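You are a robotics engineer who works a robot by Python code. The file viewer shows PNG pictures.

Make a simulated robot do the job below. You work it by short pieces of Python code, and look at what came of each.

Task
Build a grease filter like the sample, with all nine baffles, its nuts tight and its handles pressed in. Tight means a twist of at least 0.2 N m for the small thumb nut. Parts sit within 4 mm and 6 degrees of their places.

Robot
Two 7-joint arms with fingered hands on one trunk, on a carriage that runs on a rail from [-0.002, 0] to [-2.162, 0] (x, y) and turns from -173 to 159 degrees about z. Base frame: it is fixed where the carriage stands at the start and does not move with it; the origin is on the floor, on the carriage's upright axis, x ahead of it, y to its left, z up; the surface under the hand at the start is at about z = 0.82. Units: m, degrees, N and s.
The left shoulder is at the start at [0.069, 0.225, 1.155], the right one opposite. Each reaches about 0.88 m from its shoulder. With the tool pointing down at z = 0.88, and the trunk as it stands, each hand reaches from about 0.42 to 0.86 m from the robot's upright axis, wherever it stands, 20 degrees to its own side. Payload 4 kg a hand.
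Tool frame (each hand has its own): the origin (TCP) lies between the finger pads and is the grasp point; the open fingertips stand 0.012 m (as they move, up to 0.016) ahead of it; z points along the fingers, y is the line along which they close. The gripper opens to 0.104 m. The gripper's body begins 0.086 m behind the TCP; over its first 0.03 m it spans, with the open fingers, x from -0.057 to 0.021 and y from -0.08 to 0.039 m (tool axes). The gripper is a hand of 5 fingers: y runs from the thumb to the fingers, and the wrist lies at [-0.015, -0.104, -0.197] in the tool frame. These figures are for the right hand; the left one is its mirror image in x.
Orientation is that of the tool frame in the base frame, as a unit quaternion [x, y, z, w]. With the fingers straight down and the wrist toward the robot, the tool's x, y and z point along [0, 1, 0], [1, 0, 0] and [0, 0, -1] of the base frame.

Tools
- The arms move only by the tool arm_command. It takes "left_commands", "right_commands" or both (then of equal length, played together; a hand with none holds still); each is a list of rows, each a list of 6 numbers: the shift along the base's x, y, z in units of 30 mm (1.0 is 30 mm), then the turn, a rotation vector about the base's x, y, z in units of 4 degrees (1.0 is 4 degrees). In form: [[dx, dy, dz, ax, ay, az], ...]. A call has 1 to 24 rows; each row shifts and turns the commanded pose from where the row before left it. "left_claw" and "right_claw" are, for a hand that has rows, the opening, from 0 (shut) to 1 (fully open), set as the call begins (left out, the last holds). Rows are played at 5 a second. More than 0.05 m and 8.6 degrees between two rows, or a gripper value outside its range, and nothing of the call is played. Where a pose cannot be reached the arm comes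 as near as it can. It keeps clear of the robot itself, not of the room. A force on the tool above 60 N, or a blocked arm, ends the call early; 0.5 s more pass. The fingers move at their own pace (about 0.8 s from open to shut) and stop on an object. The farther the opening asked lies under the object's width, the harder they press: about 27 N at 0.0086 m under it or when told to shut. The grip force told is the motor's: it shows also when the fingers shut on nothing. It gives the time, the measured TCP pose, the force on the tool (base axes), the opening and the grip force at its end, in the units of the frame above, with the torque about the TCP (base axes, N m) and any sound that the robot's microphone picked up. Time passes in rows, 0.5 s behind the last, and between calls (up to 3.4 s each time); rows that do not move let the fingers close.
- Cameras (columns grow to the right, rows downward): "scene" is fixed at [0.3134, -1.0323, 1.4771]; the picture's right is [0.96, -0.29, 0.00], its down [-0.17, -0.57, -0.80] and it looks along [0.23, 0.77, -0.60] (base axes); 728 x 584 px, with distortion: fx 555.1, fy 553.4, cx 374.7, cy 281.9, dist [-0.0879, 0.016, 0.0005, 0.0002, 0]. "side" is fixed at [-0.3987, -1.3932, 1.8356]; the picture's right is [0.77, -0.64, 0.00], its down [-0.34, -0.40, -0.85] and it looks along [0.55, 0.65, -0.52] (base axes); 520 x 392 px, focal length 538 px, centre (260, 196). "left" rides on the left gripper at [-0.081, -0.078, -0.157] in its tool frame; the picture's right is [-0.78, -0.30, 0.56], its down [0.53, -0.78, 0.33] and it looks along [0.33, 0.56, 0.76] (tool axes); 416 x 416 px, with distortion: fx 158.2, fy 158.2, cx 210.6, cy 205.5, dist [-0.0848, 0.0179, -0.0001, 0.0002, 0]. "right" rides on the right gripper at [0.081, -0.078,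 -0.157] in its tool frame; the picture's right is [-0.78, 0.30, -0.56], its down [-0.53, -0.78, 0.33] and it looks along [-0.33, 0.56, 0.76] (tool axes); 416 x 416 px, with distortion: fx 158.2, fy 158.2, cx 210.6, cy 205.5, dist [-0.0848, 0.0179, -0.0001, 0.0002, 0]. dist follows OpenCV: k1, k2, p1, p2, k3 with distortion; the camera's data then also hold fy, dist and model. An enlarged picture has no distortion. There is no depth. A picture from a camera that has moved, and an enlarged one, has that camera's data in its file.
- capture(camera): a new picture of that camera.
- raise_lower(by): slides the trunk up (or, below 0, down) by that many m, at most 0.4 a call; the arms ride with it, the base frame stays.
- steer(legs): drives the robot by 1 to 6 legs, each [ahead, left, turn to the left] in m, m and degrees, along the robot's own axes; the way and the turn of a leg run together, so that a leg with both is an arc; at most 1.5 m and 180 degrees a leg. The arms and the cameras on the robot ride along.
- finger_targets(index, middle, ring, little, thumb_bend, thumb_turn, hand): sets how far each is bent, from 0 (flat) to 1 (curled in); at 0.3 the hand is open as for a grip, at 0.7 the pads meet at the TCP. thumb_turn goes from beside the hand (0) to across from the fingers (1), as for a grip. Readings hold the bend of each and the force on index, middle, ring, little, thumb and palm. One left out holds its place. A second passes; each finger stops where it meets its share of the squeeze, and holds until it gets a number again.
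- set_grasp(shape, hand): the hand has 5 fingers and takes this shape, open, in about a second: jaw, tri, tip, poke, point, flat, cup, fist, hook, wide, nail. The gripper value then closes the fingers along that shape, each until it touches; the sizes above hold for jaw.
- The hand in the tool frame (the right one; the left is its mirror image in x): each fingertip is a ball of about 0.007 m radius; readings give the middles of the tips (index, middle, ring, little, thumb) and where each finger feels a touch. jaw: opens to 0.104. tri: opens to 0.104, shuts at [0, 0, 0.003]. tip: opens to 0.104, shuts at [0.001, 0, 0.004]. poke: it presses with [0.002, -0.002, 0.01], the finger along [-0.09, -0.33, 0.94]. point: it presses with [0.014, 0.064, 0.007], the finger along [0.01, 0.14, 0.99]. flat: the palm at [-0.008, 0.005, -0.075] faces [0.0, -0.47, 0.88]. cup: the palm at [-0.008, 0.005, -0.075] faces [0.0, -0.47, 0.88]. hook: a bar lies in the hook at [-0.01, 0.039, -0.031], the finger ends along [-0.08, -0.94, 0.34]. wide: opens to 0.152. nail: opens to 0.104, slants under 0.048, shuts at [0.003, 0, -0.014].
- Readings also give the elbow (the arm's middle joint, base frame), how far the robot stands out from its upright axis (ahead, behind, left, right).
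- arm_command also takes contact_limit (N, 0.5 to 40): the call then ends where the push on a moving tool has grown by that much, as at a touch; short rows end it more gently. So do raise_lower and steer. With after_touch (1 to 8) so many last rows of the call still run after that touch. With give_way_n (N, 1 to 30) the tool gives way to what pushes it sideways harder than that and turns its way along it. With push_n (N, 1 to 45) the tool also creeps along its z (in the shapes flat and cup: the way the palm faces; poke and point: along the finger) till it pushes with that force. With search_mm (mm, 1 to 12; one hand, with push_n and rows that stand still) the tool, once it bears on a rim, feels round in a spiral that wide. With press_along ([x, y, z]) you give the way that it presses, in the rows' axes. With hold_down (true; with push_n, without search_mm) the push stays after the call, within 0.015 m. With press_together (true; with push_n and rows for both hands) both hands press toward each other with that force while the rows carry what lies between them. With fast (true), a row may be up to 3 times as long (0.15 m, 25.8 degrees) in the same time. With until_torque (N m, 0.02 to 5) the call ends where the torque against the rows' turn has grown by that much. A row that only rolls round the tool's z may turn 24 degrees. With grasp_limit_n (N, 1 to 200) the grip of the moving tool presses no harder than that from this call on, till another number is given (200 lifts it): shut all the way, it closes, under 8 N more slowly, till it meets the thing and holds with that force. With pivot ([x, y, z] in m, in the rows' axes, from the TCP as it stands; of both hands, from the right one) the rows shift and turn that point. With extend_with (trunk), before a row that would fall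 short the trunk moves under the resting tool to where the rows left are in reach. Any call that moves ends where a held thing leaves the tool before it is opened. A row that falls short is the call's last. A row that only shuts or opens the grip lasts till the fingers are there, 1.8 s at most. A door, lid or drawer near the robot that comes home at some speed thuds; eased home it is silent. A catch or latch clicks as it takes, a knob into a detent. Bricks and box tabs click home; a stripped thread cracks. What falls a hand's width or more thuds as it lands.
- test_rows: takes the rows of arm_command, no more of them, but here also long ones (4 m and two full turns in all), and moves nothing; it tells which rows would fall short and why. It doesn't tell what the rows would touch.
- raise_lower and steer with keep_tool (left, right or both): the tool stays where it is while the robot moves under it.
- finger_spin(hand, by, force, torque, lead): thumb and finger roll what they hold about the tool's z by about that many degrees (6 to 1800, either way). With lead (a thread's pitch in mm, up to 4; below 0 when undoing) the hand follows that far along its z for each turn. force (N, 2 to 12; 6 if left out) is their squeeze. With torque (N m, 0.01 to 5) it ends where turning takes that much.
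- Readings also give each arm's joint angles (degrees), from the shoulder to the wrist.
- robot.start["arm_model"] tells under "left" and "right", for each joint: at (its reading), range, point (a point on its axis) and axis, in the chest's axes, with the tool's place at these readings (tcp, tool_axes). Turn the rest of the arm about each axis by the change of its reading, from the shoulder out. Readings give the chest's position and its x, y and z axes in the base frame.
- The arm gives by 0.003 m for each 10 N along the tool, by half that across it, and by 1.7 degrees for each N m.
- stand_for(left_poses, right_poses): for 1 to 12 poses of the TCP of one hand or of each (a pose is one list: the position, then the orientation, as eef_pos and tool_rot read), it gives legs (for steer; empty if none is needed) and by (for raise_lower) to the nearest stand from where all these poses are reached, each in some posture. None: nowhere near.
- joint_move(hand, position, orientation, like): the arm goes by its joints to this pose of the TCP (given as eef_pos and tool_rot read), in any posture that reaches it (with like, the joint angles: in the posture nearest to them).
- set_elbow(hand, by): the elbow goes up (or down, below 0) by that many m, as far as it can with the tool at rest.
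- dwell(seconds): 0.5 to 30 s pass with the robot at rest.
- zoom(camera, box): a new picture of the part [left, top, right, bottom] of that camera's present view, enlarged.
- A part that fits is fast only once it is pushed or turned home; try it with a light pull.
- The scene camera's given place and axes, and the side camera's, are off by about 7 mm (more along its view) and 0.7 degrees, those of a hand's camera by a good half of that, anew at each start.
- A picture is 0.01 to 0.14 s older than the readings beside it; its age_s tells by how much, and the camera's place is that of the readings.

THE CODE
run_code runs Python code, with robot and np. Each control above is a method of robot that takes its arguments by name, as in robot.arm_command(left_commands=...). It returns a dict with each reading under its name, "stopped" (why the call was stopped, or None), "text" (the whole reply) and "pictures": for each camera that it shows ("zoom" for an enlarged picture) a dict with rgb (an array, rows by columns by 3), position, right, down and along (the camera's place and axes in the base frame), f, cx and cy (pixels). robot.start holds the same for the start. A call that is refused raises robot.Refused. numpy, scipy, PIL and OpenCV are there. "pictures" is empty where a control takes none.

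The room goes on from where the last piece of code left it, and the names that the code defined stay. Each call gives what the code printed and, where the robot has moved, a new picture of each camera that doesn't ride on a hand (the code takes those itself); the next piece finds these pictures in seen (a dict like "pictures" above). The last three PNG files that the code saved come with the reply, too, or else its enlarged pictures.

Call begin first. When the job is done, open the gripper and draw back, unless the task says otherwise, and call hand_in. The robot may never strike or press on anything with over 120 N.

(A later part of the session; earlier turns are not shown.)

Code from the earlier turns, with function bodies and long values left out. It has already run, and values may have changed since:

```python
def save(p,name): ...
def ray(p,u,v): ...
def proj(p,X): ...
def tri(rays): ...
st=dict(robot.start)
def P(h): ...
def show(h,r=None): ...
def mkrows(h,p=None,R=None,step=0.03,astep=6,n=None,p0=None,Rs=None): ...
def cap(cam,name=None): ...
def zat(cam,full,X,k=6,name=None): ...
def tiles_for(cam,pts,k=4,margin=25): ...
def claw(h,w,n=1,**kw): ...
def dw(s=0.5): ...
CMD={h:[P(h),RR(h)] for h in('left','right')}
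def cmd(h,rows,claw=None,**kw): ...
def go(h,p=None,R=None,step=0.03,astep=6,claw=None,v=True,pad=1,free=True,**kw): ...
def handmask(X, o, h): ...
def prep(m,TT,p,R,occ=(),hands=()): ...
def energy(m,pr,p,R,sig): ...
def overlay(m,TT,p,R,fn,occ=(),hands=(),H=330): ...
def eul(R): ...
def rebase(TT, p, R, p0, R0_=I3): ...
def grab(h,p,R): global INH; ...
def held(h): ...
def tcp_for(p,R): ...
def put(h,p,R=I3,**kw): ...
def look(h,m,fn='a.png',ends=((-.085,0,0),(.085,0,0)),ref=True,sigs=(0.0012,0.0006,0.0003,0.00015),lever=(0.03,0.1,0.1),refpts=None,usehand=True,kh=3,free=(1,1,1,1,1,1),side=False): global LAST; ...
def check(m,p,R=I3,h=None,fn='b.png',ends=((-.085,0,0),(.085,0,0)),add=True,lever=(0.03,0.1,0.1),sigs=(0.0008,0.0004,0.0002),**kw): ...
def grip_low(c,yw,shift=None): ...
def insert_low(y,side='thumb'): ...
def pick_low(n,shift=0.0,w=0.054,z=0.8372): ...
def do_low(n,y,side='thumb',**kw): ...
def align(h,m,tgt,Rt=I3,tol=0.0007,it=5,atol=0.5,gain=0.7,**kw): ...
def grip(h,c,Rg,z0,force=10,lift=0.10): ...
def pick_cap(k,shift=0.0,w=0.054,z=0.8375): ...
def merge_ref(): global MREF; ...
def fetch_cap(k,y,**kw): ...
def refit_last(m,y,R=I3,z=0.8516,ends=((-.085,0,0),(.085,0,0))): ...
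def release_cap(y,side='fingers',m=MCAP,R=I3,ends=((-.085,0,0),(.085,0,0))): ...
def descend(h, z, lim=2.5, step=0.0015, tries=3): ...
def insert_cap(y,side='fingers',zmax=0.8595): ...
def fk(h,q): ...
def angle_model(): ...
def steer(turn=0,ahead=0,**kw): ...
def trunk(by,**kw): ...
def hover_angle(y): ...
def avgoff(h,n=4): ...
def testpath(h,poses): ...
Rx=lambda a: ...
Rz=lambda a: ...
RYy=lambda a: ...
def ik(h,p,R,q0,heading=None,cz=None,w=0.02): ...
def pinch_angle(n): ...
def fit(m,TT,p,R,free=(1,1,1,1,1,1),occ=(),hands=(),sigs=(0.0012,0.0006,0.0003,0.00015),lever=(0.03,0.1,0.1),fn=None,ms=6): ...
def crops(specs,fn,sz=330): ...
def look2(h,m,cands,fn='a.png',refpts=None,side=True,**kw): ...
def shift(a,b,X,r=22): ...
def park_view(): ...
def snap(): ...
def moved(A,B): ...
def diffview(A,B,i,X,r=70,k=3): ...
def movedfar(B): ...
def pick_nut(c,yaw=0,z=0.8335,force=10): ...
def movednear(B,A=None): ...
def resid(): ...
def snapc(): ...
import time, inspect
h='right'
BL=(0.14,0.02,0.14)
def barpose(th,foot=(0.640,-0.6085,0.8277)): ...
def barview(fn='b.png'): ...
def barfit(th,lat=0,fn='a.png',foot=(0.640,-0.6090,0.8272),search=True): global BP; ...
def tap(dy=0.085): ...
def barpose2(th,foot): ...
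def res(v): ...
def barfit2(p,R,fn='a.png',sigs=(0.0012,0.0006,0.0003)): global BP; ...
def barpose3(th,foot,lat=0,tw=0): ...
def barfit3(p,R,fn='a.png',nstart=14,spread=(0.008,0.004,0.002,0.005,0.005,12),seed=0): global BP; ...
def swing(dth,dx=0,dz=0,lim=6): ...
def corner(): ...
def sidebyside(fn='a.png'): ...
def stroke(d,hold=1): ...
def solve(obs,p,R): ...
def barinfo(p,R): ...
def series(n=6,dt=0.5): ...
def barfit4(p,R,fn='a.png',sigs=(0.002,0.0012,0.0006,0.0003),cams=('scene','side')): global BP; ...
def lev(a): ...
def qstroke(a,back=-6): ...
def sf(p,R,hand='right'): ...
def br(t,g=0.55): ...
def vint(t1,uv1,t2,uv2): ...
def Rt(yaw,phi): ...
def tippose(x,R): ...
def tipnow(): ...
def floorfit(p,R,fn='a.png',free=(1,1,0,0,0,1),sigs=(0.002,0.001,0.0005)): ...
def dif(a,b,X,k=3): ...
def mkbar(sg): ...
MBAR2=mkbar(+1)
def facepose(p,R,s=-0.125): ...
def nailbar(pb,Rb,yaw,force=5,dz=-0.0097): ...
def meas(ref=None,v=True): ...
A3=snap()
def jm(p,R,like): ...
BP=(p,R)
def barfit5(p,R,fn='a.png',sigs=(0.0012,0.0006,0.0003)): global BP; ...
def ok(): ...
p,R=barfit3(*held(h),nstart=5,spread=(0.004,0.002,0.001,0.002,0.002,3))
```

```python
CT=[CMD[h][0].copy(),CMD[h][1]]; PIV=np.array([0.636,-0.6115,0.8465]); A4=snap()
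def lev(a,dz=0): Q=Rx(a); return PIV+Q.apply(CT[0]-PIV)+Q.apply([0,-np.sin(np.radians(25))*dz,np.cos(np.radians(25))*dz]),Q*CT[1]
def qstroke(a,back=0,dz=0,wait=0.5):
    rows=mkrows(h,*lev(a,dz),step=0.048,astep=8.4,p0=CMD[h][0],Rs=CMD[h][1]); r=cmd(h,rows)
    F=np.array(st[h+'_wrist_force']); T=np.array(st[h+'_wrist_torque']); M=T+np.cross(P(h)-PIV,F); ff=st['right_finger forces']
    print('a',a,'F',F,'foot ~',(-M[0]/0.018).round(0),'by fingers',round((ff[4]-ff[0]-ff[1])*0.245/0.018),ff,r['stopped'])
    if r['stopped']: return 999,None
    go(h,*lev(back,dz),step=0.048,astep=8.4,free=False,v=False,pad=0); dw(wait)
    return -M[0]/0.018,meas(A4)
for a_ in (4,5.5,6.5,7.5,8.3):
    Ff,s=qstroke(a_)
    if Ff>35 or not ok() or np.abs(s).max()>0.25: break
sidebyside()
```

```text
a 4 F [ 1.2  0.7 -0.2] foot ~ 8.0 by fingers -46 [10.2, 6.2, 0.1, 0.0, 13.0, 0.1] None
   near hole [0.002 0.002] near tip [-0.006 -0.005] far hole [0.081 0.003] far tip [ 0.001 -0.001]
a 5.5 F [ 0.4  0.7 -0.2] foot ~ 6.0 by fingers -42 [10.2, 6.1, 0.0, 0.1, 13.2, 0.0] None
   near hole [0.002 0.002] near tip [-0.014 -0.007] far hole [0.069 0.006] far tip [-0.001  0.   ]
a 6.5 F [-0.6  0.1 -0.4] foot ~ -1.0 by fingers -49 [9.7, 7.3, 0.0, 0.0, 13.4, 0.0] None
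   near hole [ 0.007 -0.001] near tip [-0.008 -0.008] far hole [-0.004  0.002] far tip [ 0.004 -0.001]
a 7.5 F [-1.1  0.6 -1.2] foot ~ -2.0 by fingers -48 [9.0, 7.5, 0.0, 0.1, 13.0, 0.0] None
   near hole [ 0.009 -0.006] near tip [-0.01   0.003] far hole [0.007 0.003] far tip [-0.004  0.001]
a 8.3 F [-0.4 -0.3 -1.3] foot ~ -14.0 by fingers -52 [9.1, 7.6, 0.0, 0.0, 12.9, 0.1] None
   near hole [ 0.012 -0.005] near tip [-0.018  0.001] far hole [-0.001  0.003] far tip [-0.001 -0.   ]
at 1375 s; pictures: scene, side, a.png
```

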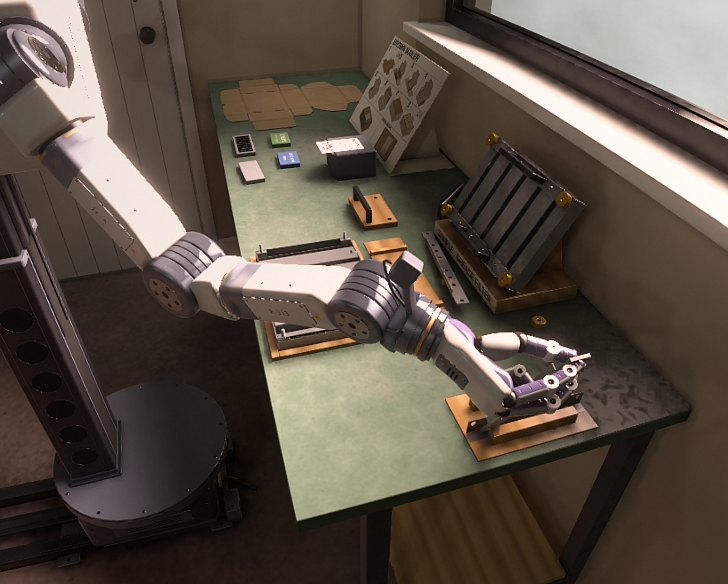

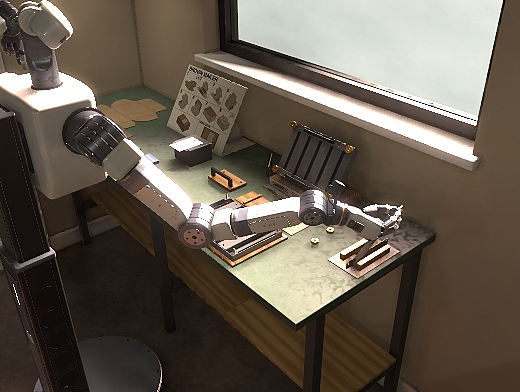

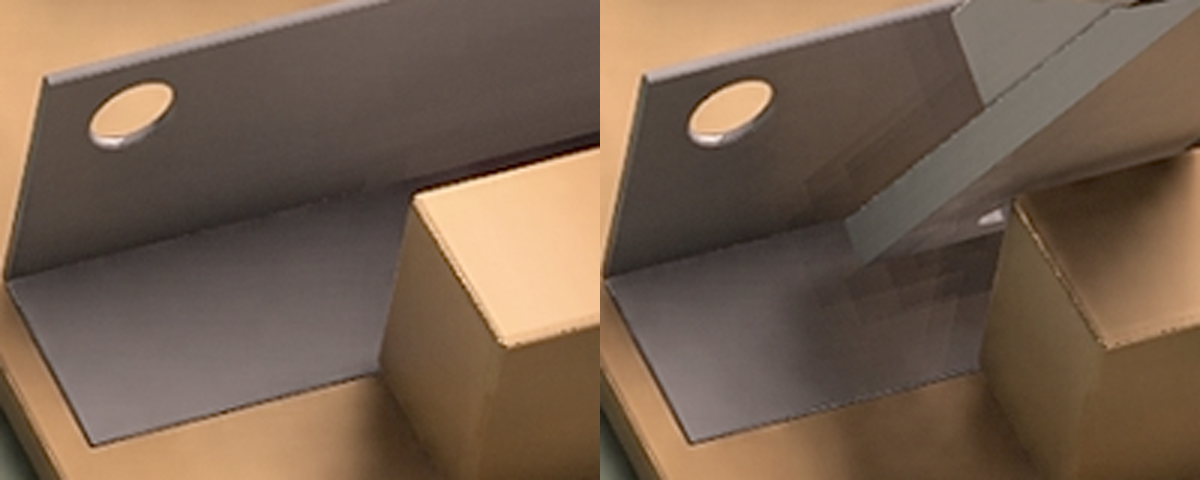

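```python
CT[0]=CT[0]+[0.009,0,0]
go(h,*lev(0),free=False,v=False); go(h,*lev(8.3),step=0.01,free=False); dw(1); meas(A4)
f=cap('scene'); a=zat('scene',f,np.array([0.63,-0.60,0.84]),6); s=cap('side'); b=zat('side',s,np.array([0.63,-0.60,0.84]),6)
crops([('scene',[0.628,-0.602,0.838],0.025),('side',[0.628,-0.602,0.838],0.03),('scene',P(h),0.04)],'a.png',sz=420)
```

```text
right t 1376.9 p [ 0.6411 -0.7492  1.054 ] ypr [148.  -82.5 -88.2] F [0.4, 0.6, -1.2] T [-0.03, -0.02, 0.02] w 0.001 gf 15.1 ff [8.7, 7.5, 0.1, 0.1, 12.6, 0.0] stop None
   near hole [-0.001  0.006] near tip [-0.017 -0.014] far hole [-0.217 -0.06 ] far tip [9. 9.]
at 1378 s; pictures: scene, side, a.png
```

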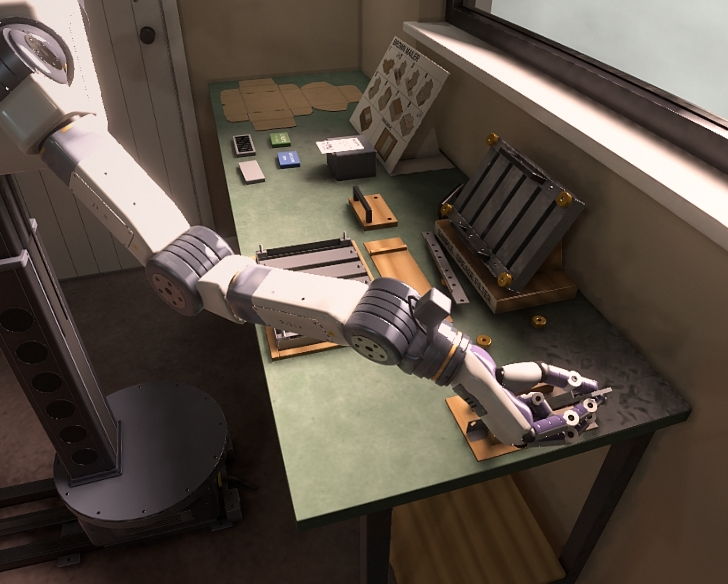

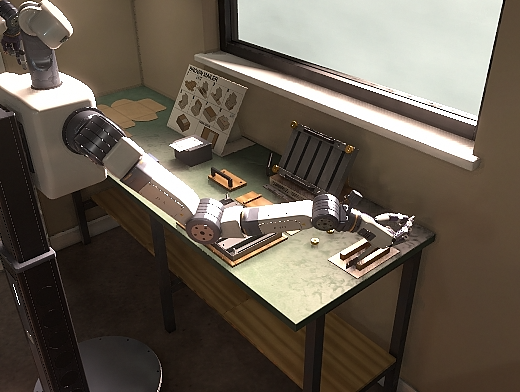

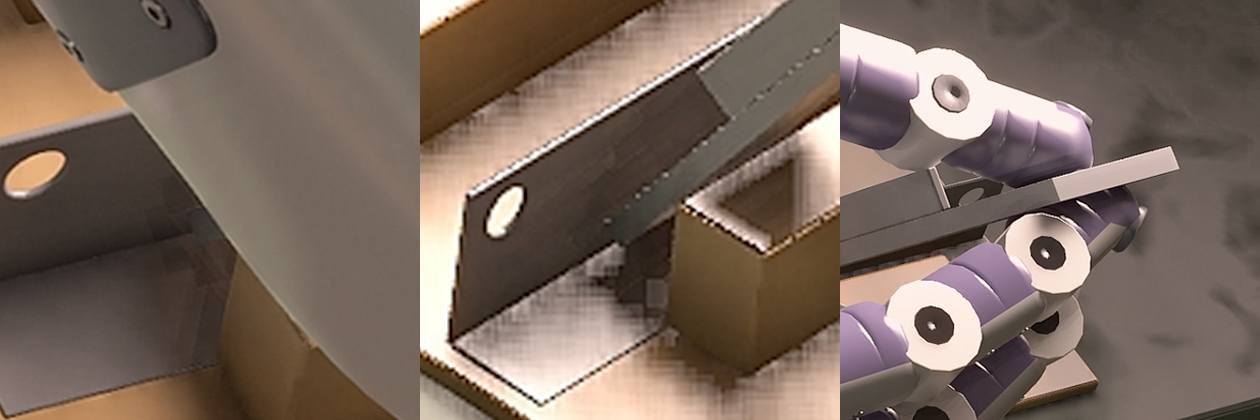

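```python
def uncrop(t,X,half,uv,sz):
    u,v=proj(t,np.array(X))[0]; r=half*t['f']/np.linalg.norm(np.array(X)-t['position']); return np.array([u,v])+(np.array(uv)-sz/2)*2*r/sz
X=np.array([0.628,-0.602,0.838]); a=zat('scene',f,X,6); b=zat('side',s,X,6)
for nm,u1,u2 in (('foot bottom corner',(197,243),(622-420,245)),('foot top corner',(186,218),(606-420,221)),('block corner',(238,255),(680-420,206)),('plate hole',(35,175),(505-420,211))):
    print(nm,tri([ray(a,*uncrop(a,X,0.025,u1,420)),ray(b,*uncrop(b,X,0.03,u2,420))]))
```

```text
foot bottom corner (array([ 0.6275, -0.6016,  0.8319]), [np.float64(2.5594982208617847e-05), np.float64(2.5594982208673145e-05)])
foot top corner (array([ 0.6262, -0.5998,  0.8353]), [np.float64(0.0004418667278473804), np.float64(0.0004418667278475627)])
block corner (array([ 0.6233, -0.6147,  0.8482]), [np.float64(0.0006042565024895011), np.float64(0.0006042565024895584)])
plate hole (array([ 0.6082, -0.596 ,  0.8443]), [np.float64(0.0001783837932088083), np.float64(0.0001783837932089399)])
at 1378 s; pictures: 2892_zoom.png, 2893_zoom.png
```

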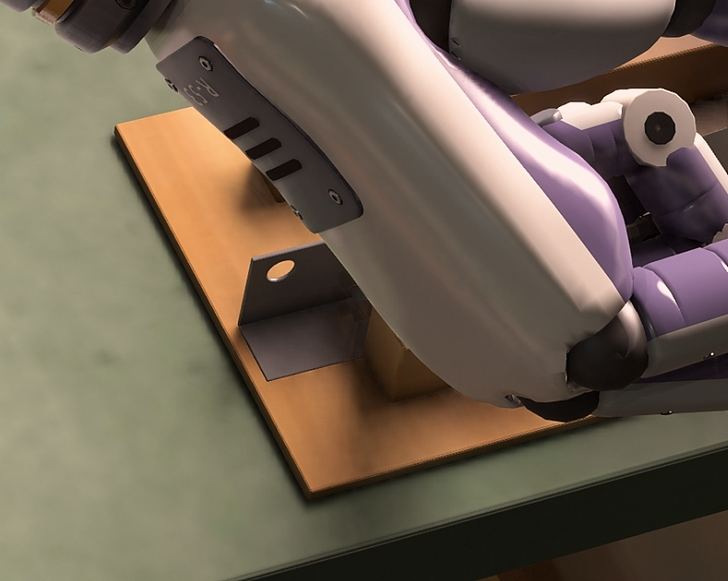

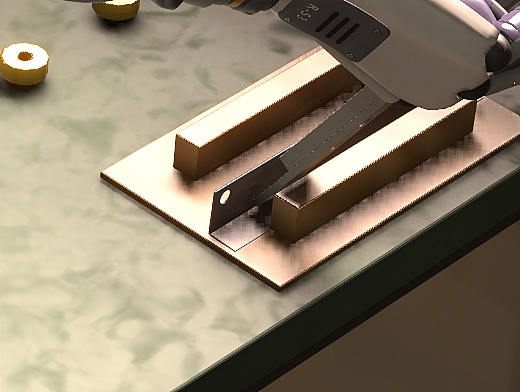

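```python
DZ=-0.0025
go(h,*lev(3,0),step=0.02,free=False,v=False); go(h,*lev(3,DZ),free=False,v=False); dw(1); meas(A4); A4=snap()
def qstroke(a,back=3,dz=0,wait=0.5):
    rows=mkrows(h,*lev(a,dz),step=0.048,astep=8.4,p0=CMD[h][0],Rs=CMD[h][1]); r=cmd(h,rows)
    F=np.array(st[h+'_wrist_force']); T=np.array(st[h+'_wrist_torque']); M=T+np.cross(P(h)-PIV,F); ff=st['right_finger forces']
    print('a',a,'F',F,'foot ~',(-M[0]/0.018).round(0),ff,r['stopped'],end='')
    if r['stopped']: return 999,None
    go(h,*lev(back,dz),step=0.048,astep=8.4,free=False,v=False,pad=0); dw(wait)
    return -M[0]/0.018,meas(A4)
for a_ in (7.5,8.5,9.3,10,10.6,11.2):
    Ff,s=qstroke(a_,3,DZ)
    if Ff>55 or not ok() or np.abs(s[0]).max()>0.2: break
sidebyside()
```

```text
near hole [-0.     0.005] near tip [-0.011 -0.01 ] far hole [-1.431  0.265] far tip [-0.001  0.   ]
a 7.5 F [ 0.7 -0.6 -1.5] foot ~ -15.0 [7.9, 7.7, 0.0, 0.0, 12.6, 0.1] None   near hole [0.001 0.004] near tip [-0.001  0.006] far hole [-0.556 -1.293] far tip [-0.003  0.002]
a 8.5 F [-0.9  1.1  0.3] foot ~ 16.0 [7.6, 7.5, 0.1, 0.1, 14.2, 0.0] None   near hole [ 0.004 -0.007] near tip [0.006 0.007] far hole [-1.601 -2.044] far tip [-0.005  0.   ]
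a 9.3 F [0.6 3.9 1.4] foot ~ 57.0 [5.6, 7.1, 0.1, 0.0, 15.5, 0.0] None   near hole [-0.005 -0.008] near tip [0.001 0.003] far hole [9. 9.] far tip [-0.001 -0.001]
at 1386 s; pictures: scene, side, a.png
```

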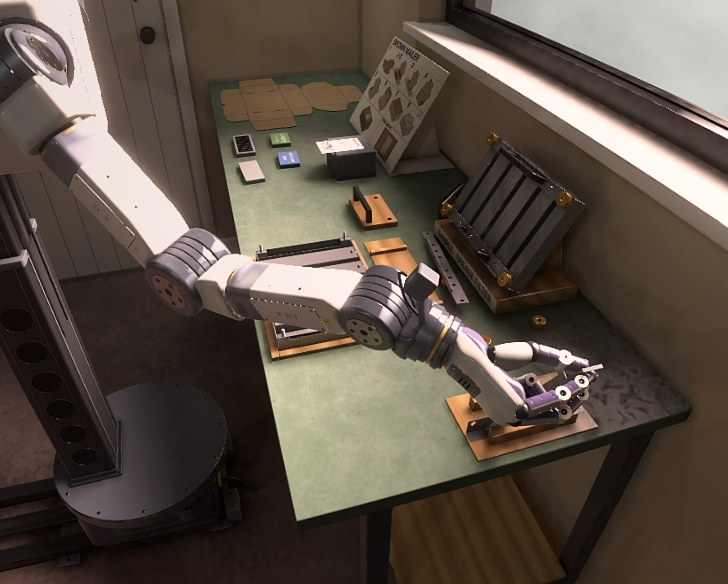

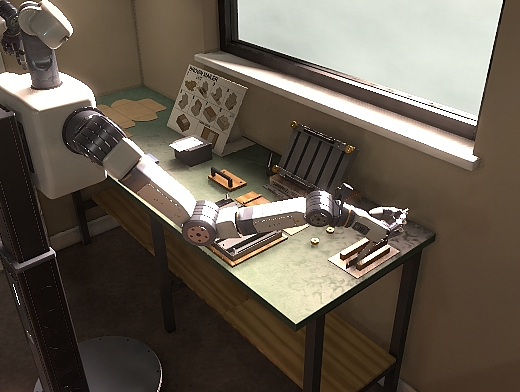

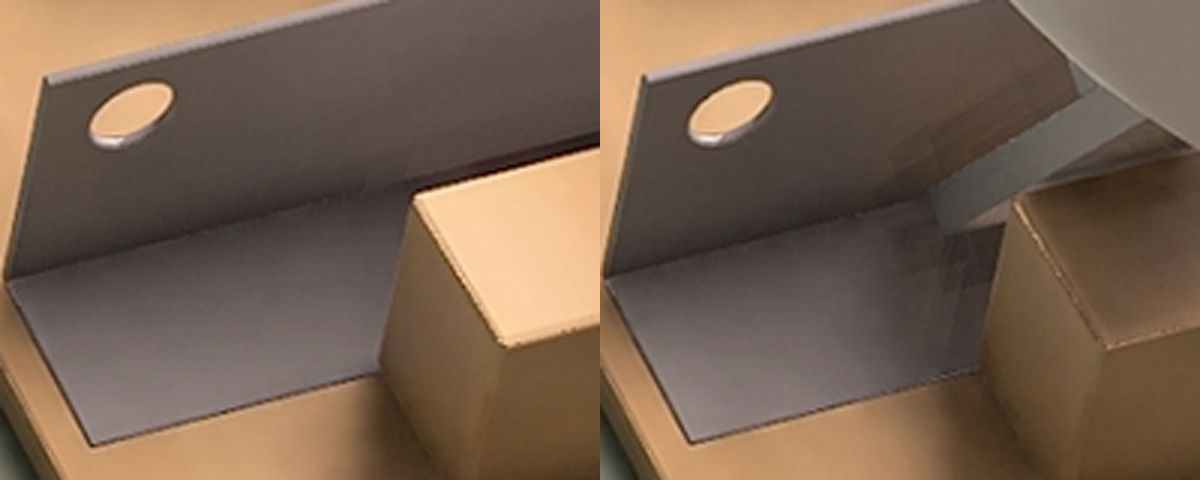

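```python
for a_ in (9.7,10.05):
    Ff,s=qstroke(a_,3,DZ)
    if Ff>90 or not ok() or np.abs(s[0]).max()>0.2: break
sidebyside()
```

```text
a 9.7 F [-0.8  0.3 -0.5] foot ~ -1.0 [7.7, 7.3, 0.0, 0.1, 12.2, 0.1] None   near hole [-0.005 -0.015] near tip [0.001 0.007] far hole [9. 9.] far tip [-0.004  0.003]
a 10.05 F [-1.1  0.4 -1.2] foot ~ -4.0 [8.0, 8.0, 0.0, 0.0, 13.0, 0.0] None   near hole [-0.001 -0.02 ] near tip [ 0.002 -0.007] far hole [9. 9.] far tip [ 0.001 -0.003]
at 1390 s; pictures: scene, side, a.png
```

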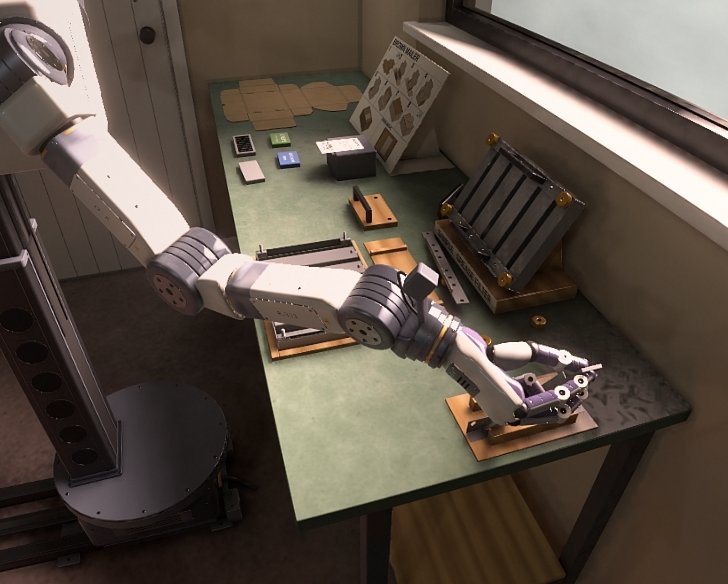

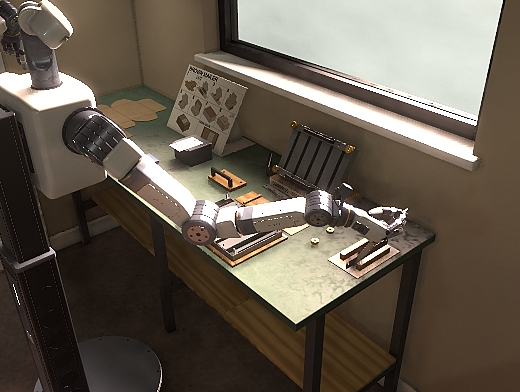

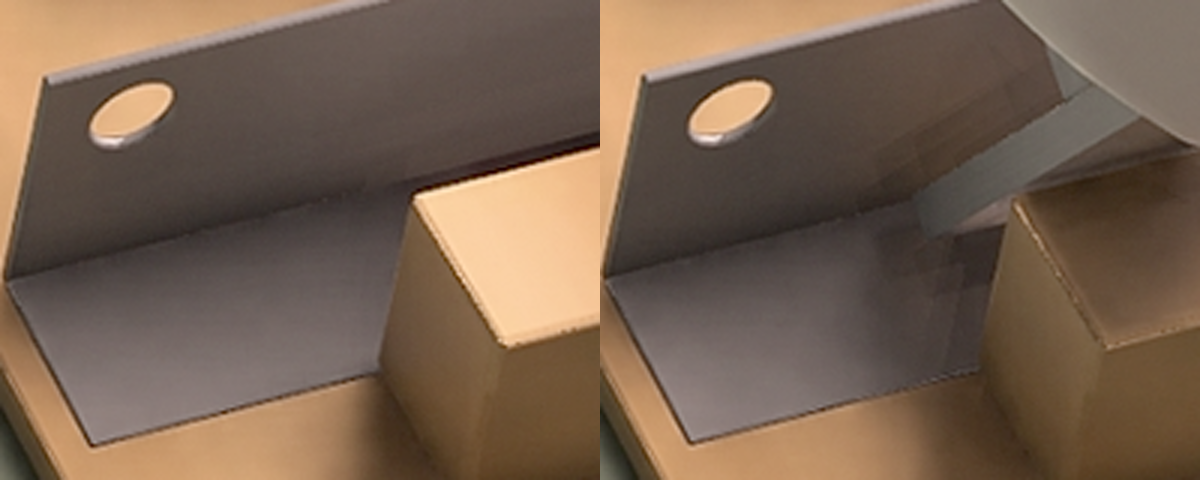

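```python
go(h,*lev(-12,-0.0005),step=0.012,astep=2.5,free=False,v=False)
pp,Rr=lev(-25,0.0); go(h,pp+[0,0.004,0.0005],Rr,step=0.012,astep=2.5,free=False); dw()
p,R=barfit3(*barpose3(0,(0.638,-0.604,0.829)),nstart=5,spread=(0.004,0.003,0.002,0.004,0.003,5)); grab(h,p,R); resid()
```

```text
right t 1393.5 p [ 0.6432 -0.6089  1.0951] ypr [ 148.5  -82.3 -120.8] F [0.0, -0.4, -1.2] T [-0.04, 0.01, -0.02] w 0.0006 gf 15.1 ff [7.3, 8.0, 0.0, 0.0, 12.3, 0.0] stop None
bar lean -2.48 lateral 0.4 twist -0.2 foot [ 0.6428 -0.595   0.8267] mid [ 0.6437 -0.6012  0.9696] 0.77
RESID near (array([-0.156, -0.224]), 0.999) far (array([-0.112, -0.074]), 0.988)
at 1394 s; pictures: scene, side, a.png
```

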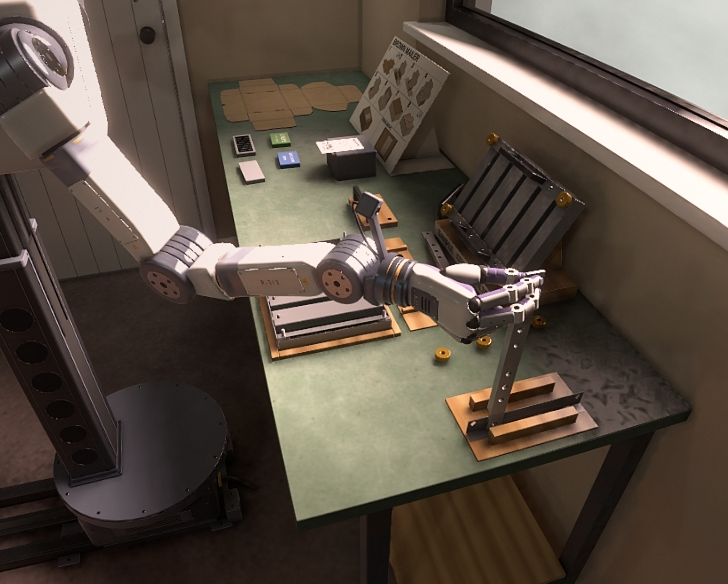

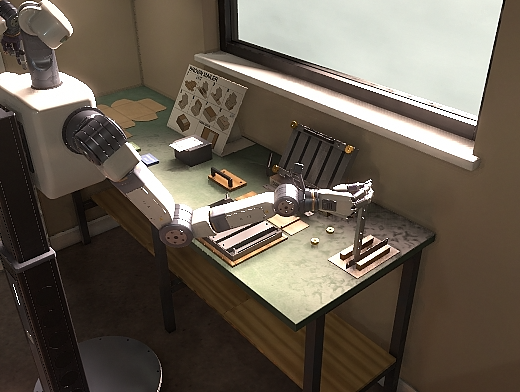

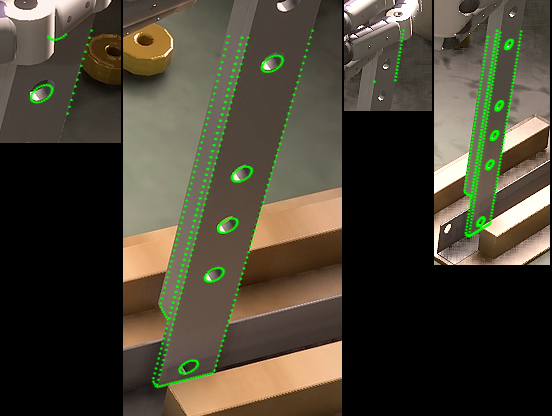

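```python
put(h,*barpose3(8,(0.641,-0.6045,0.8275)),step=0.008,astep=2,free=False,v=False)
put(h,*barpose3(20.5,(0.640,-0.6085,0.8265)),step=0.008,astep=2,free=False); dw()
p,R=barfit3(*held(h),nstart=4,spread=(0.003,0.002,0.001,0.002,0.002,4))
claw(h,0.028,4); dw(1); show(h)
p,R=barfit3(*barpose3(23,(0.639,-0.6075,0.8256)),nstart=4,spread=(0.003,0.001,0.001,0.005,0.005,3)); barinfo(p,R); resid()
crops([('scene',P(h),0.04),('side',P(h),0.04),(h,P(h),0.04),('scene',[0.63,-0.60,0.85],0.04)],'b.png',sz=300)
```

```text
right t 1397.4 p [ 0.6385 -0.5175  1.0797] ypr [ 144.   -82.3 -148.3] F [0.3, -0.1, -0.7] T [0.01, 0.01, -0.01] w 0.0006 gf 14.8 ff [7.5, 8.0, 0.0, 0.1, 12.5, 0.0] stop None
bar lean 20.72 lateral 0.76 twist -0.5 foot [ 0.6385 -0.6063  0.8272] mid [ 0.6404 -0.5557  0.9609] 0.7
right t 1400.6 p [ 0.6386 -0.5173  1.08  ] ypr [ 143.6  -82.2 -148.7] F [0.3, -0.3, 0.1] T [-0.02, 0.03, -0.02] w 0.0311 gf 0.2 ff [0.0, 0.0, 0.0, 0.0, 0.0, 0.0] stop None
bar lean 22.67 lateral 0.05 twist -0.1 foot [ 0.6398 -0.6075  0.8256] mid [ 0.6399 -0.5524  0.9575] 0.77
bar lean 22.67 lateral 0.05 twist -0.1 foot [ 0.6398 -0.6075  0.8256] mid [ 0.6399 -0.5524  0.9575]
tips in bar frame [array([-0.1359, -0.0005, -0.0355]), array([-0.1189, -0.0006, -0.0359]), array([-0.0975,  0.0546, -0.0025]), array([-0.0853,  0.0595, -0.0006]), array([-0.1263, -0.0029,  0.0069])]
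RESID near (array([-0.116, -0.305]), 0.989) far (array([-0.035, -0.083]), 0.991)
at 1401 s; pictures: scene, side, a.png, b.png
```

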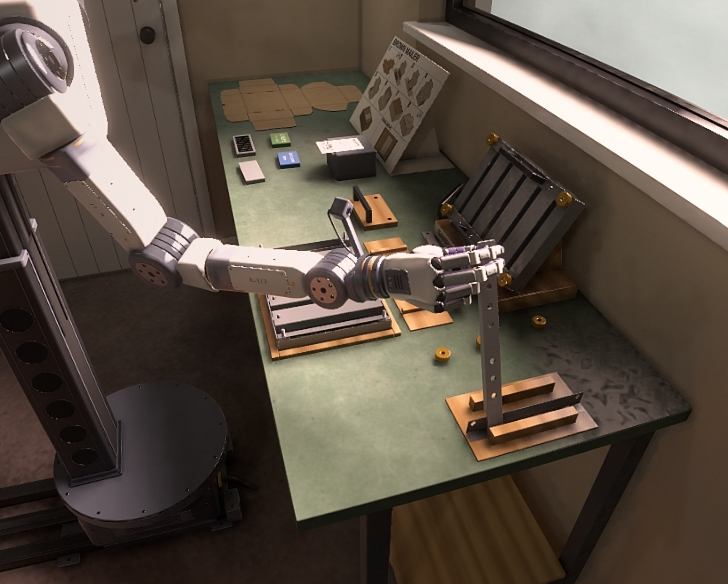

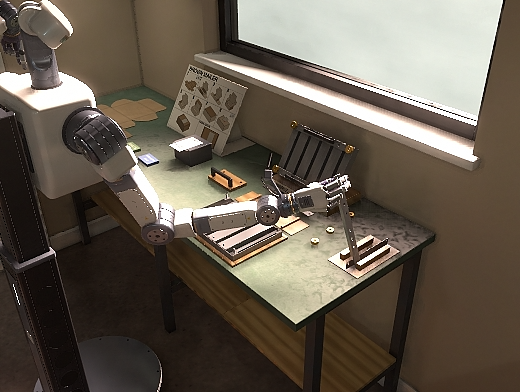

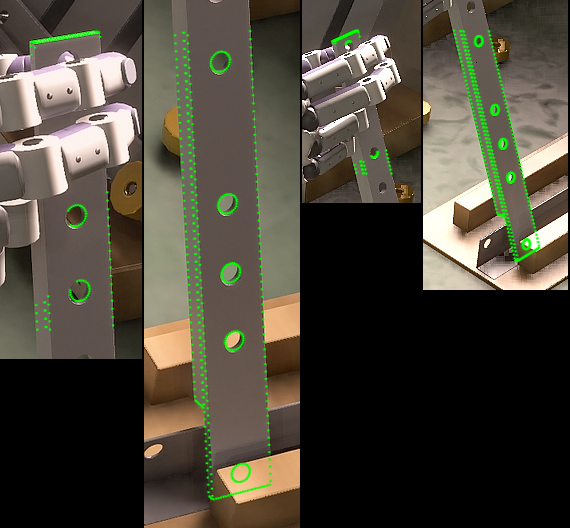

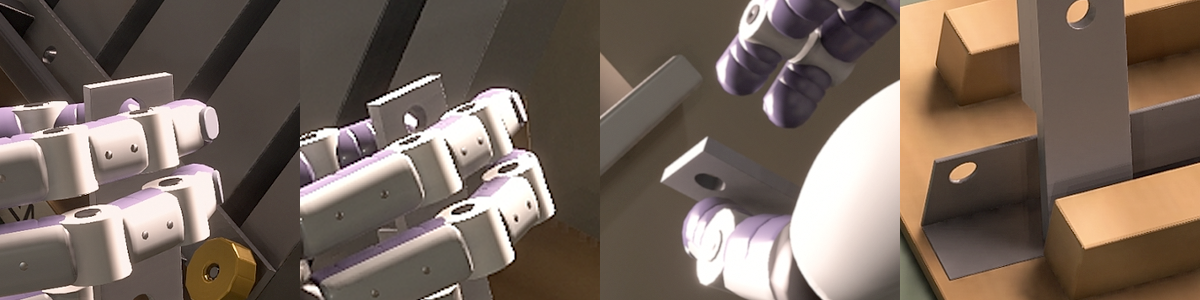

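```python
NN=np.array([0,np.cos(np.radians(22.7)),-np.sin(np.radians(22.7))])
go(h,CMD[h][0]+NN*0.005,free=False); dw(1); HB=CMD[h][0].copy()
def row(d): return list(map(float,np.r_[NN*d/0.03,0,0,0]))
Z=[0]*6
def trial(name,rows,reps=1,wait=0.5):
    A=snap()
    for i in range(reps): r=cmd(h,rows)
    dw(wait); print(name,end=''); return meas(A)
trial('nothing',[Z]*5)
trial('short x12',[row(-0.010),row(0.010)]*12)
trial('medium x6',[row(-0.009),Z,row(0.009),Z]*6)
trial('1.4s x3',[row(-0.009)]+[Z]*5+[row(0.009),Z]+[row(-0.009)]+[Z]*5+[row(0.009),Z]+[row(-0.009)]+[Z]*5+[row(0.009),Z])
trial('3s x3',[row(-0.009)]+[Z]*14+[row(0.0045),row(0.0045),Z],reps=3)
resid(); show(h)
```

```text
right t 1401.4 p [ 0.6386 -0.5108  1.0761] ypr [ 144.   -82.3 -148.3] F [0.0, 0.3, 0.6] T [-0.02, 0.0, 0.03] w 0.0311 gf 0.0 ff [0.1, 0.0, 0.1, 0.0, 0.1, 0.0] stop None
Traceback (most recent call last):
  File "code192", line 6, in trial
    A=snap()
  File "code86", line 4, in snap
    def snap(): return [zat('scene',f,X,6) for X in Xs]
                        ~~~^^^^^^^^^^^^^^^
  File "code14", line 17, in zat
    return ZZ(cam,[float(l),float(t),float(l+w),float(t+h)],name)
  File "code14", line 6, in ZZ
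    def ZZ(cam,box,name=None): return fix(Z(cam,box,name),cam)
                                          ~^^^^^^^^^^^^^^
TypeError: 'list' object is not callable
at 1402 s; pictures: scene, side
```

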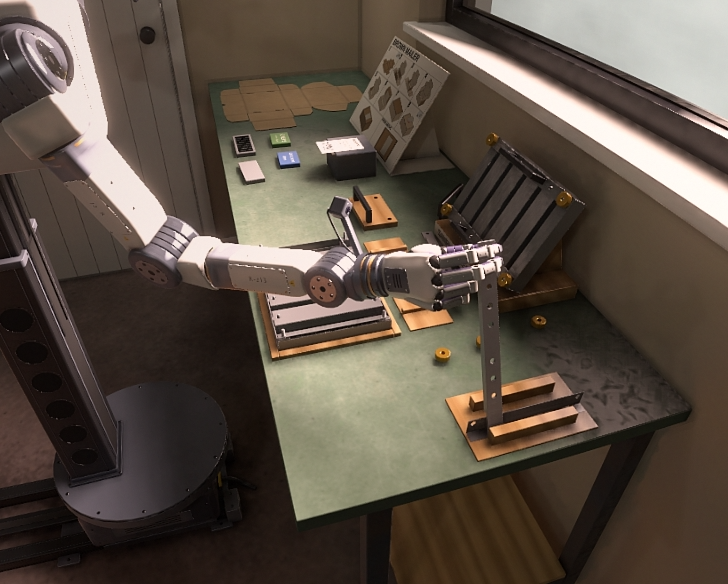

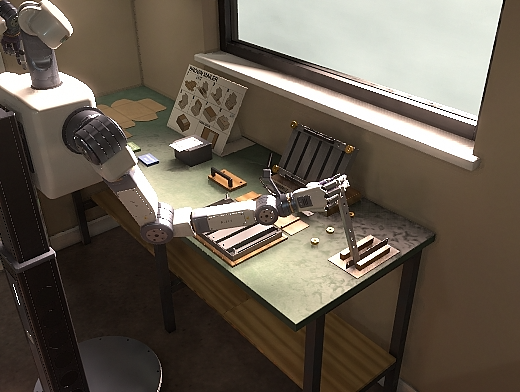

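```python
def Z(cam,box,name=None):
    r=robot.zoom(camera=cam,box=box); p=r['pictures']['zoom']
    if name: save(p,name)
    return p
Z0=[0]*6
trial('nothing',[Z0]*5)
trial('short x12',[row(-0.010),row(0.010)]*12)
trial('medium x6',[row(-0.009),Z0,row(0.009),Z0]*6)
trial('1.2s x3',([row(-0.009)]+[Z0]*5+[row(0.009),Z0])*3)
trial('3s x3',[row(-0.009)]+[Z0]*14+[row(0.0045),row(0.0045),Z0],reps=3)
resid(); show(h); sidebyside()
```

```text
nothing   near hole [0.002 0.003] near tip [0.003 0.003] far hole [-0.002  0.002] far tip [-0.003 -0.001]
short x12   near hole [-0.028 -0.029] near tip [-0.024 -0.049] far hole [-0.004 -0.001] far tip [-0.002 -0.002]
medium x6   near hole [-0.02  -0.019] near tip [-0.002 -0.009] far hole [ 0.007 -0.003] far tip [-0.009 -0.006]
1.2s x3   near hole [-0.005 -0.005] near tip [-0.015 -0.015] far hole [-0.002 -0.004] far tip [-0.001 -0.002]
3s x3   near hole [-0.013 -0.021] near tip [-0.02  -0.032] far hole [-0.017 -0.002] far tip [-0.004 -0.005]
RESID near (array([-0.177, -0.364]), 0.982) far (array([-0.051, -0.099]), 0.989)
right t 1433.5 p [ 0.6388 -0.5111  1.078 ] ypr [ 143.6  -82.2 -148.7] F [-0.3, -0.3, 0.4] T [0.01, 0.01, 0.0] w 0.0311 gf 0.0 ff [0.0, 0.1, 0.0, 0.0, 0.0, 0.1] stop None
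at 1434 s; pictures: scene, side, a.png
```

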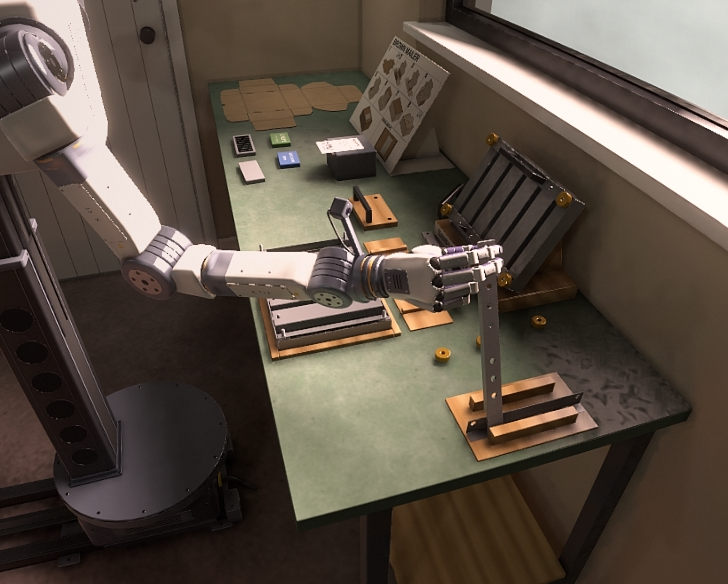

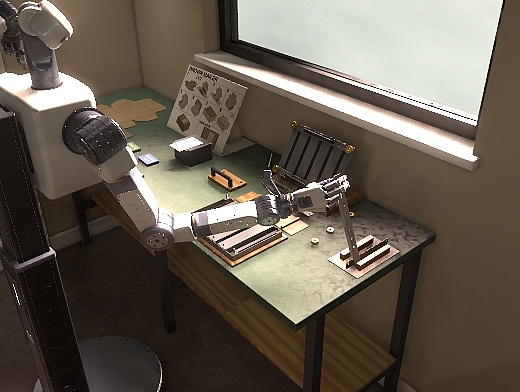

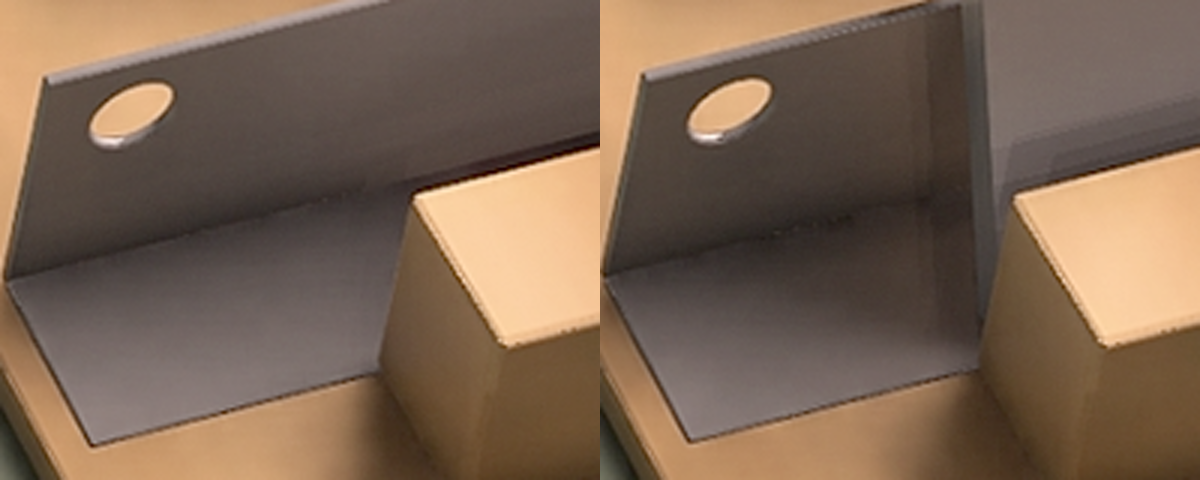

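```python
t0=time.time()
trial('short x48',[row(-0.010),row(0.010)]*12,reps=4); print(time.time()-t0)
trial('tap+rest2 x24',[row(-0.010),row(0.010),Z0,Z0]*6,reps=4); print(time.time()-t0)
trial('tap+rest4 x16',[row(-0.010),row(0.010),Z0,Z0,Z0,Z0]*4,reps=4); print(time.time()-t0)
resid(); p,R=barfit5(*BP); show(h); sidebyside('b.png')
```

```text
short x48   near hole [-0.039 -0.069] near tip [-0.056 -0.089] far hole [-0.008 -0.013] far tip [-0.013 -0.008]
22.023484230041504
tap+rest2 x24   near hole [-0.04  -0.076] near tip [-0.065 -0.112] far hole [ 0.003 -0.025] far tip [-0.011 -0.019]
42.76388335227966
tap+rest4 x16   near hole [-0.026 -0.045] near tip [-0.029 -0.058] far hole [-0.017 -0.013] far tip [-0.006 -0.017]
62.98826217651367
RESID near (array([-0.264, -0.579]), 0.992) far (array([-0.065, -0.142]), 0.98)
q 0.78 bar lean 23.25 lateral 0.0 twist -0.2 foot [ 0.6406 -0.6076  0.8255] mid [ 0.6406 -0.5511  0.9569]
tips in bar frame [array([-0.1341,  0.001 , -0.0324]), array([-0.1171,  0.0009, -0.0325]), array([-0.0961,  0.0561,  0.001 ]), array([-0.0839,  0.061 ,  0.0031]), array([-0.125 , -0.0014,  0.0101])]
right t 1495.3 p [ 0.6377 -0.5124  1.0763] ypr [ 143.6  -82.2 -148.7] F [-0.4, -0.4, 0.4] T [-0.02, -0.01, -0.01] w 0.0311 gf 0.0 ff [0.0, 0.0, 0.0, 0.0, 0.1, 0.0] stop None
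at 1495 s; pictures: scene, side, a.png, b.png
```

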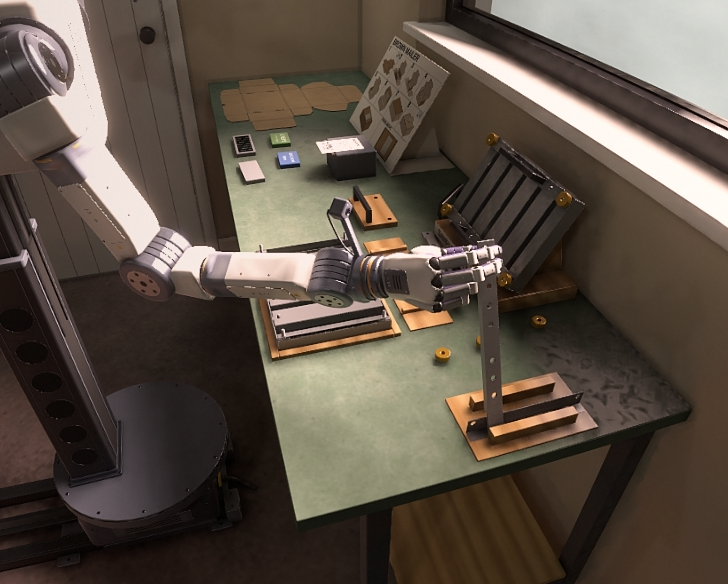

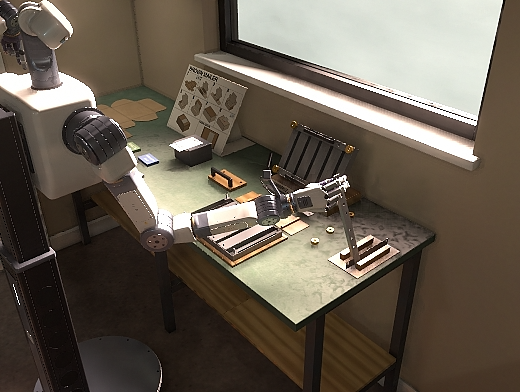

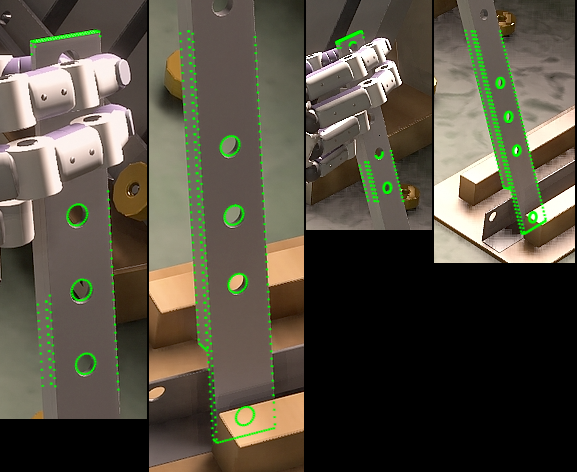

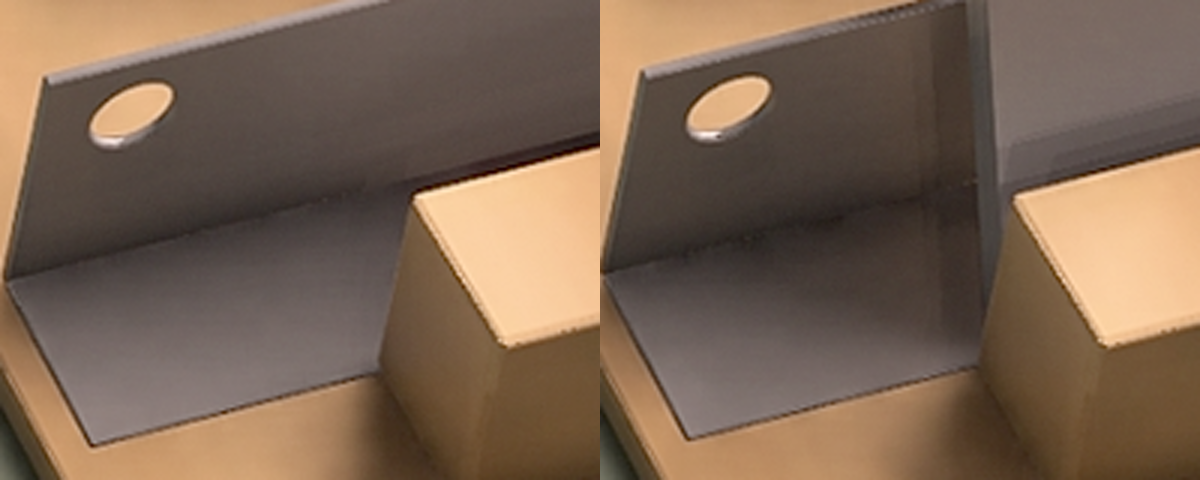

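```python
TOT=np.array([0.579/0.77,0.142/0.73])
def recenter():
    global NN
    p,R=BP; E=[p+R.apply(e) for e in ((-.09,0,0),(-.03,0,0),(.06,0,0),(.12,0,0))]
    TT=tiles_for('scene',E,k=4,margin=50)+tiles_for('side',E,k=4,margin=50)
    p2,R2,q=fit(MBAR2,TT,p,R,hands=[h],lever=BL,sigs=(0.0015,0.0008,0.0004),fn='a.png')
    globals()['BP']=(p2,R2); up=-R2.apply([1,0,0]); lean=np.degrees(np.arctan2(up[1],up[2])); NN=np.array([0,np.cos(np.radians(lean)),-np.sin(np.radians(lean))])
    th=R2.inv().apply(CMD[h][0]+CMD[h][1].apply(st[h+'_fingertips'][4])-p2); d=np.array([-0.124,-0.002,0.0115])-th
    print('   lean',lean.round(2),'lateral',np.degrees(np.arcsin(up[0])).round(2),'foot',p2+R2.apply([.143,0,0]),'q',round(q,2),'corr',d.round(4))
    if q<0.6 or np.linalg.norm(d)>0.012: return False
    go(h,CMD[h][0]+R2.apply(d),free=False,v=False); return True
def batch(n=4,reps=4,rows=None):
    global TOT
    for k in range(n):
        if not recenter(): print('halt'); return False
        m=trial('',rows or [row(-0.010),row(0.010),Z0,Z0]*6,reps=reps)
        if np.abs(m[[0,2]]).max()>0.8: print('big move'); return False
        TOT=TOT-np.array([m[0,1]/0.77,m[2,1]/0.73]); print('   total',TOT.round(2))
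    return True
batch(5); sidebyside('b.png')
```

```text
lean 23.24 lateral 0.0 foot [ 0.6406 -0.6075  0.8255] q 0.78 corr [ 0.003  -0.0006  0.0009]
   near hole [-0.032 -0.073] near tip [-0.053 -0.09 ] far hole [-0.003 -0.017] far tip [-0.01  -0.014]
   total [0.85 0.22]
   lean 23.48 lateral -0.07 foot [ 0.6407 -0.6078  0.8256] q 0.78 corr [0.     0.0002 0.0008]
   near hole [-0.039 -0.07 ] near tip [-0.067 -0.097] far hole [-0.008 -0.01 ] far tip [-0.011 -0.015]
   total [0.94 0.23]
   lean 23.53 lateral -0.05 foot [ 0.6409 -0.6077  0.8257] q 0.77 corr [-0.0001 -0.0002  0.0003]
   near hole [-0.059 -0.06 ] near tip [-0.038 -0.069] far hole [ 0.004 -0.022] far tip [-0.017 -0.024]
   total [1.02 0.26]
   lean 23.77 lateral -0.2 foot [ 0.6411 -0.6077  0.8256] q 0.77 corr [0.0001 0.0005 0.0012]
   near hole [-0.046 -0.071] near tip [-0.059 -0.095] far hole [-0.01 -0.02] far tip [-0.012 -0.012]
   total [1.11 0.29]
   lean 23.81 lateral -0.25 foot [ 0.6413 -0.6076  0.8257] q 0.77 corr [-0.0001  0.      0.0002]
   near hole [-0.054 -0.073] near tip [-0.057 -0.098] far hole [-0.001 -0.019] far tip [-0.016 -0.017]
   total [1.2  0.32]
at 1600 s; pictures: scene, side, a.png, b.png
```

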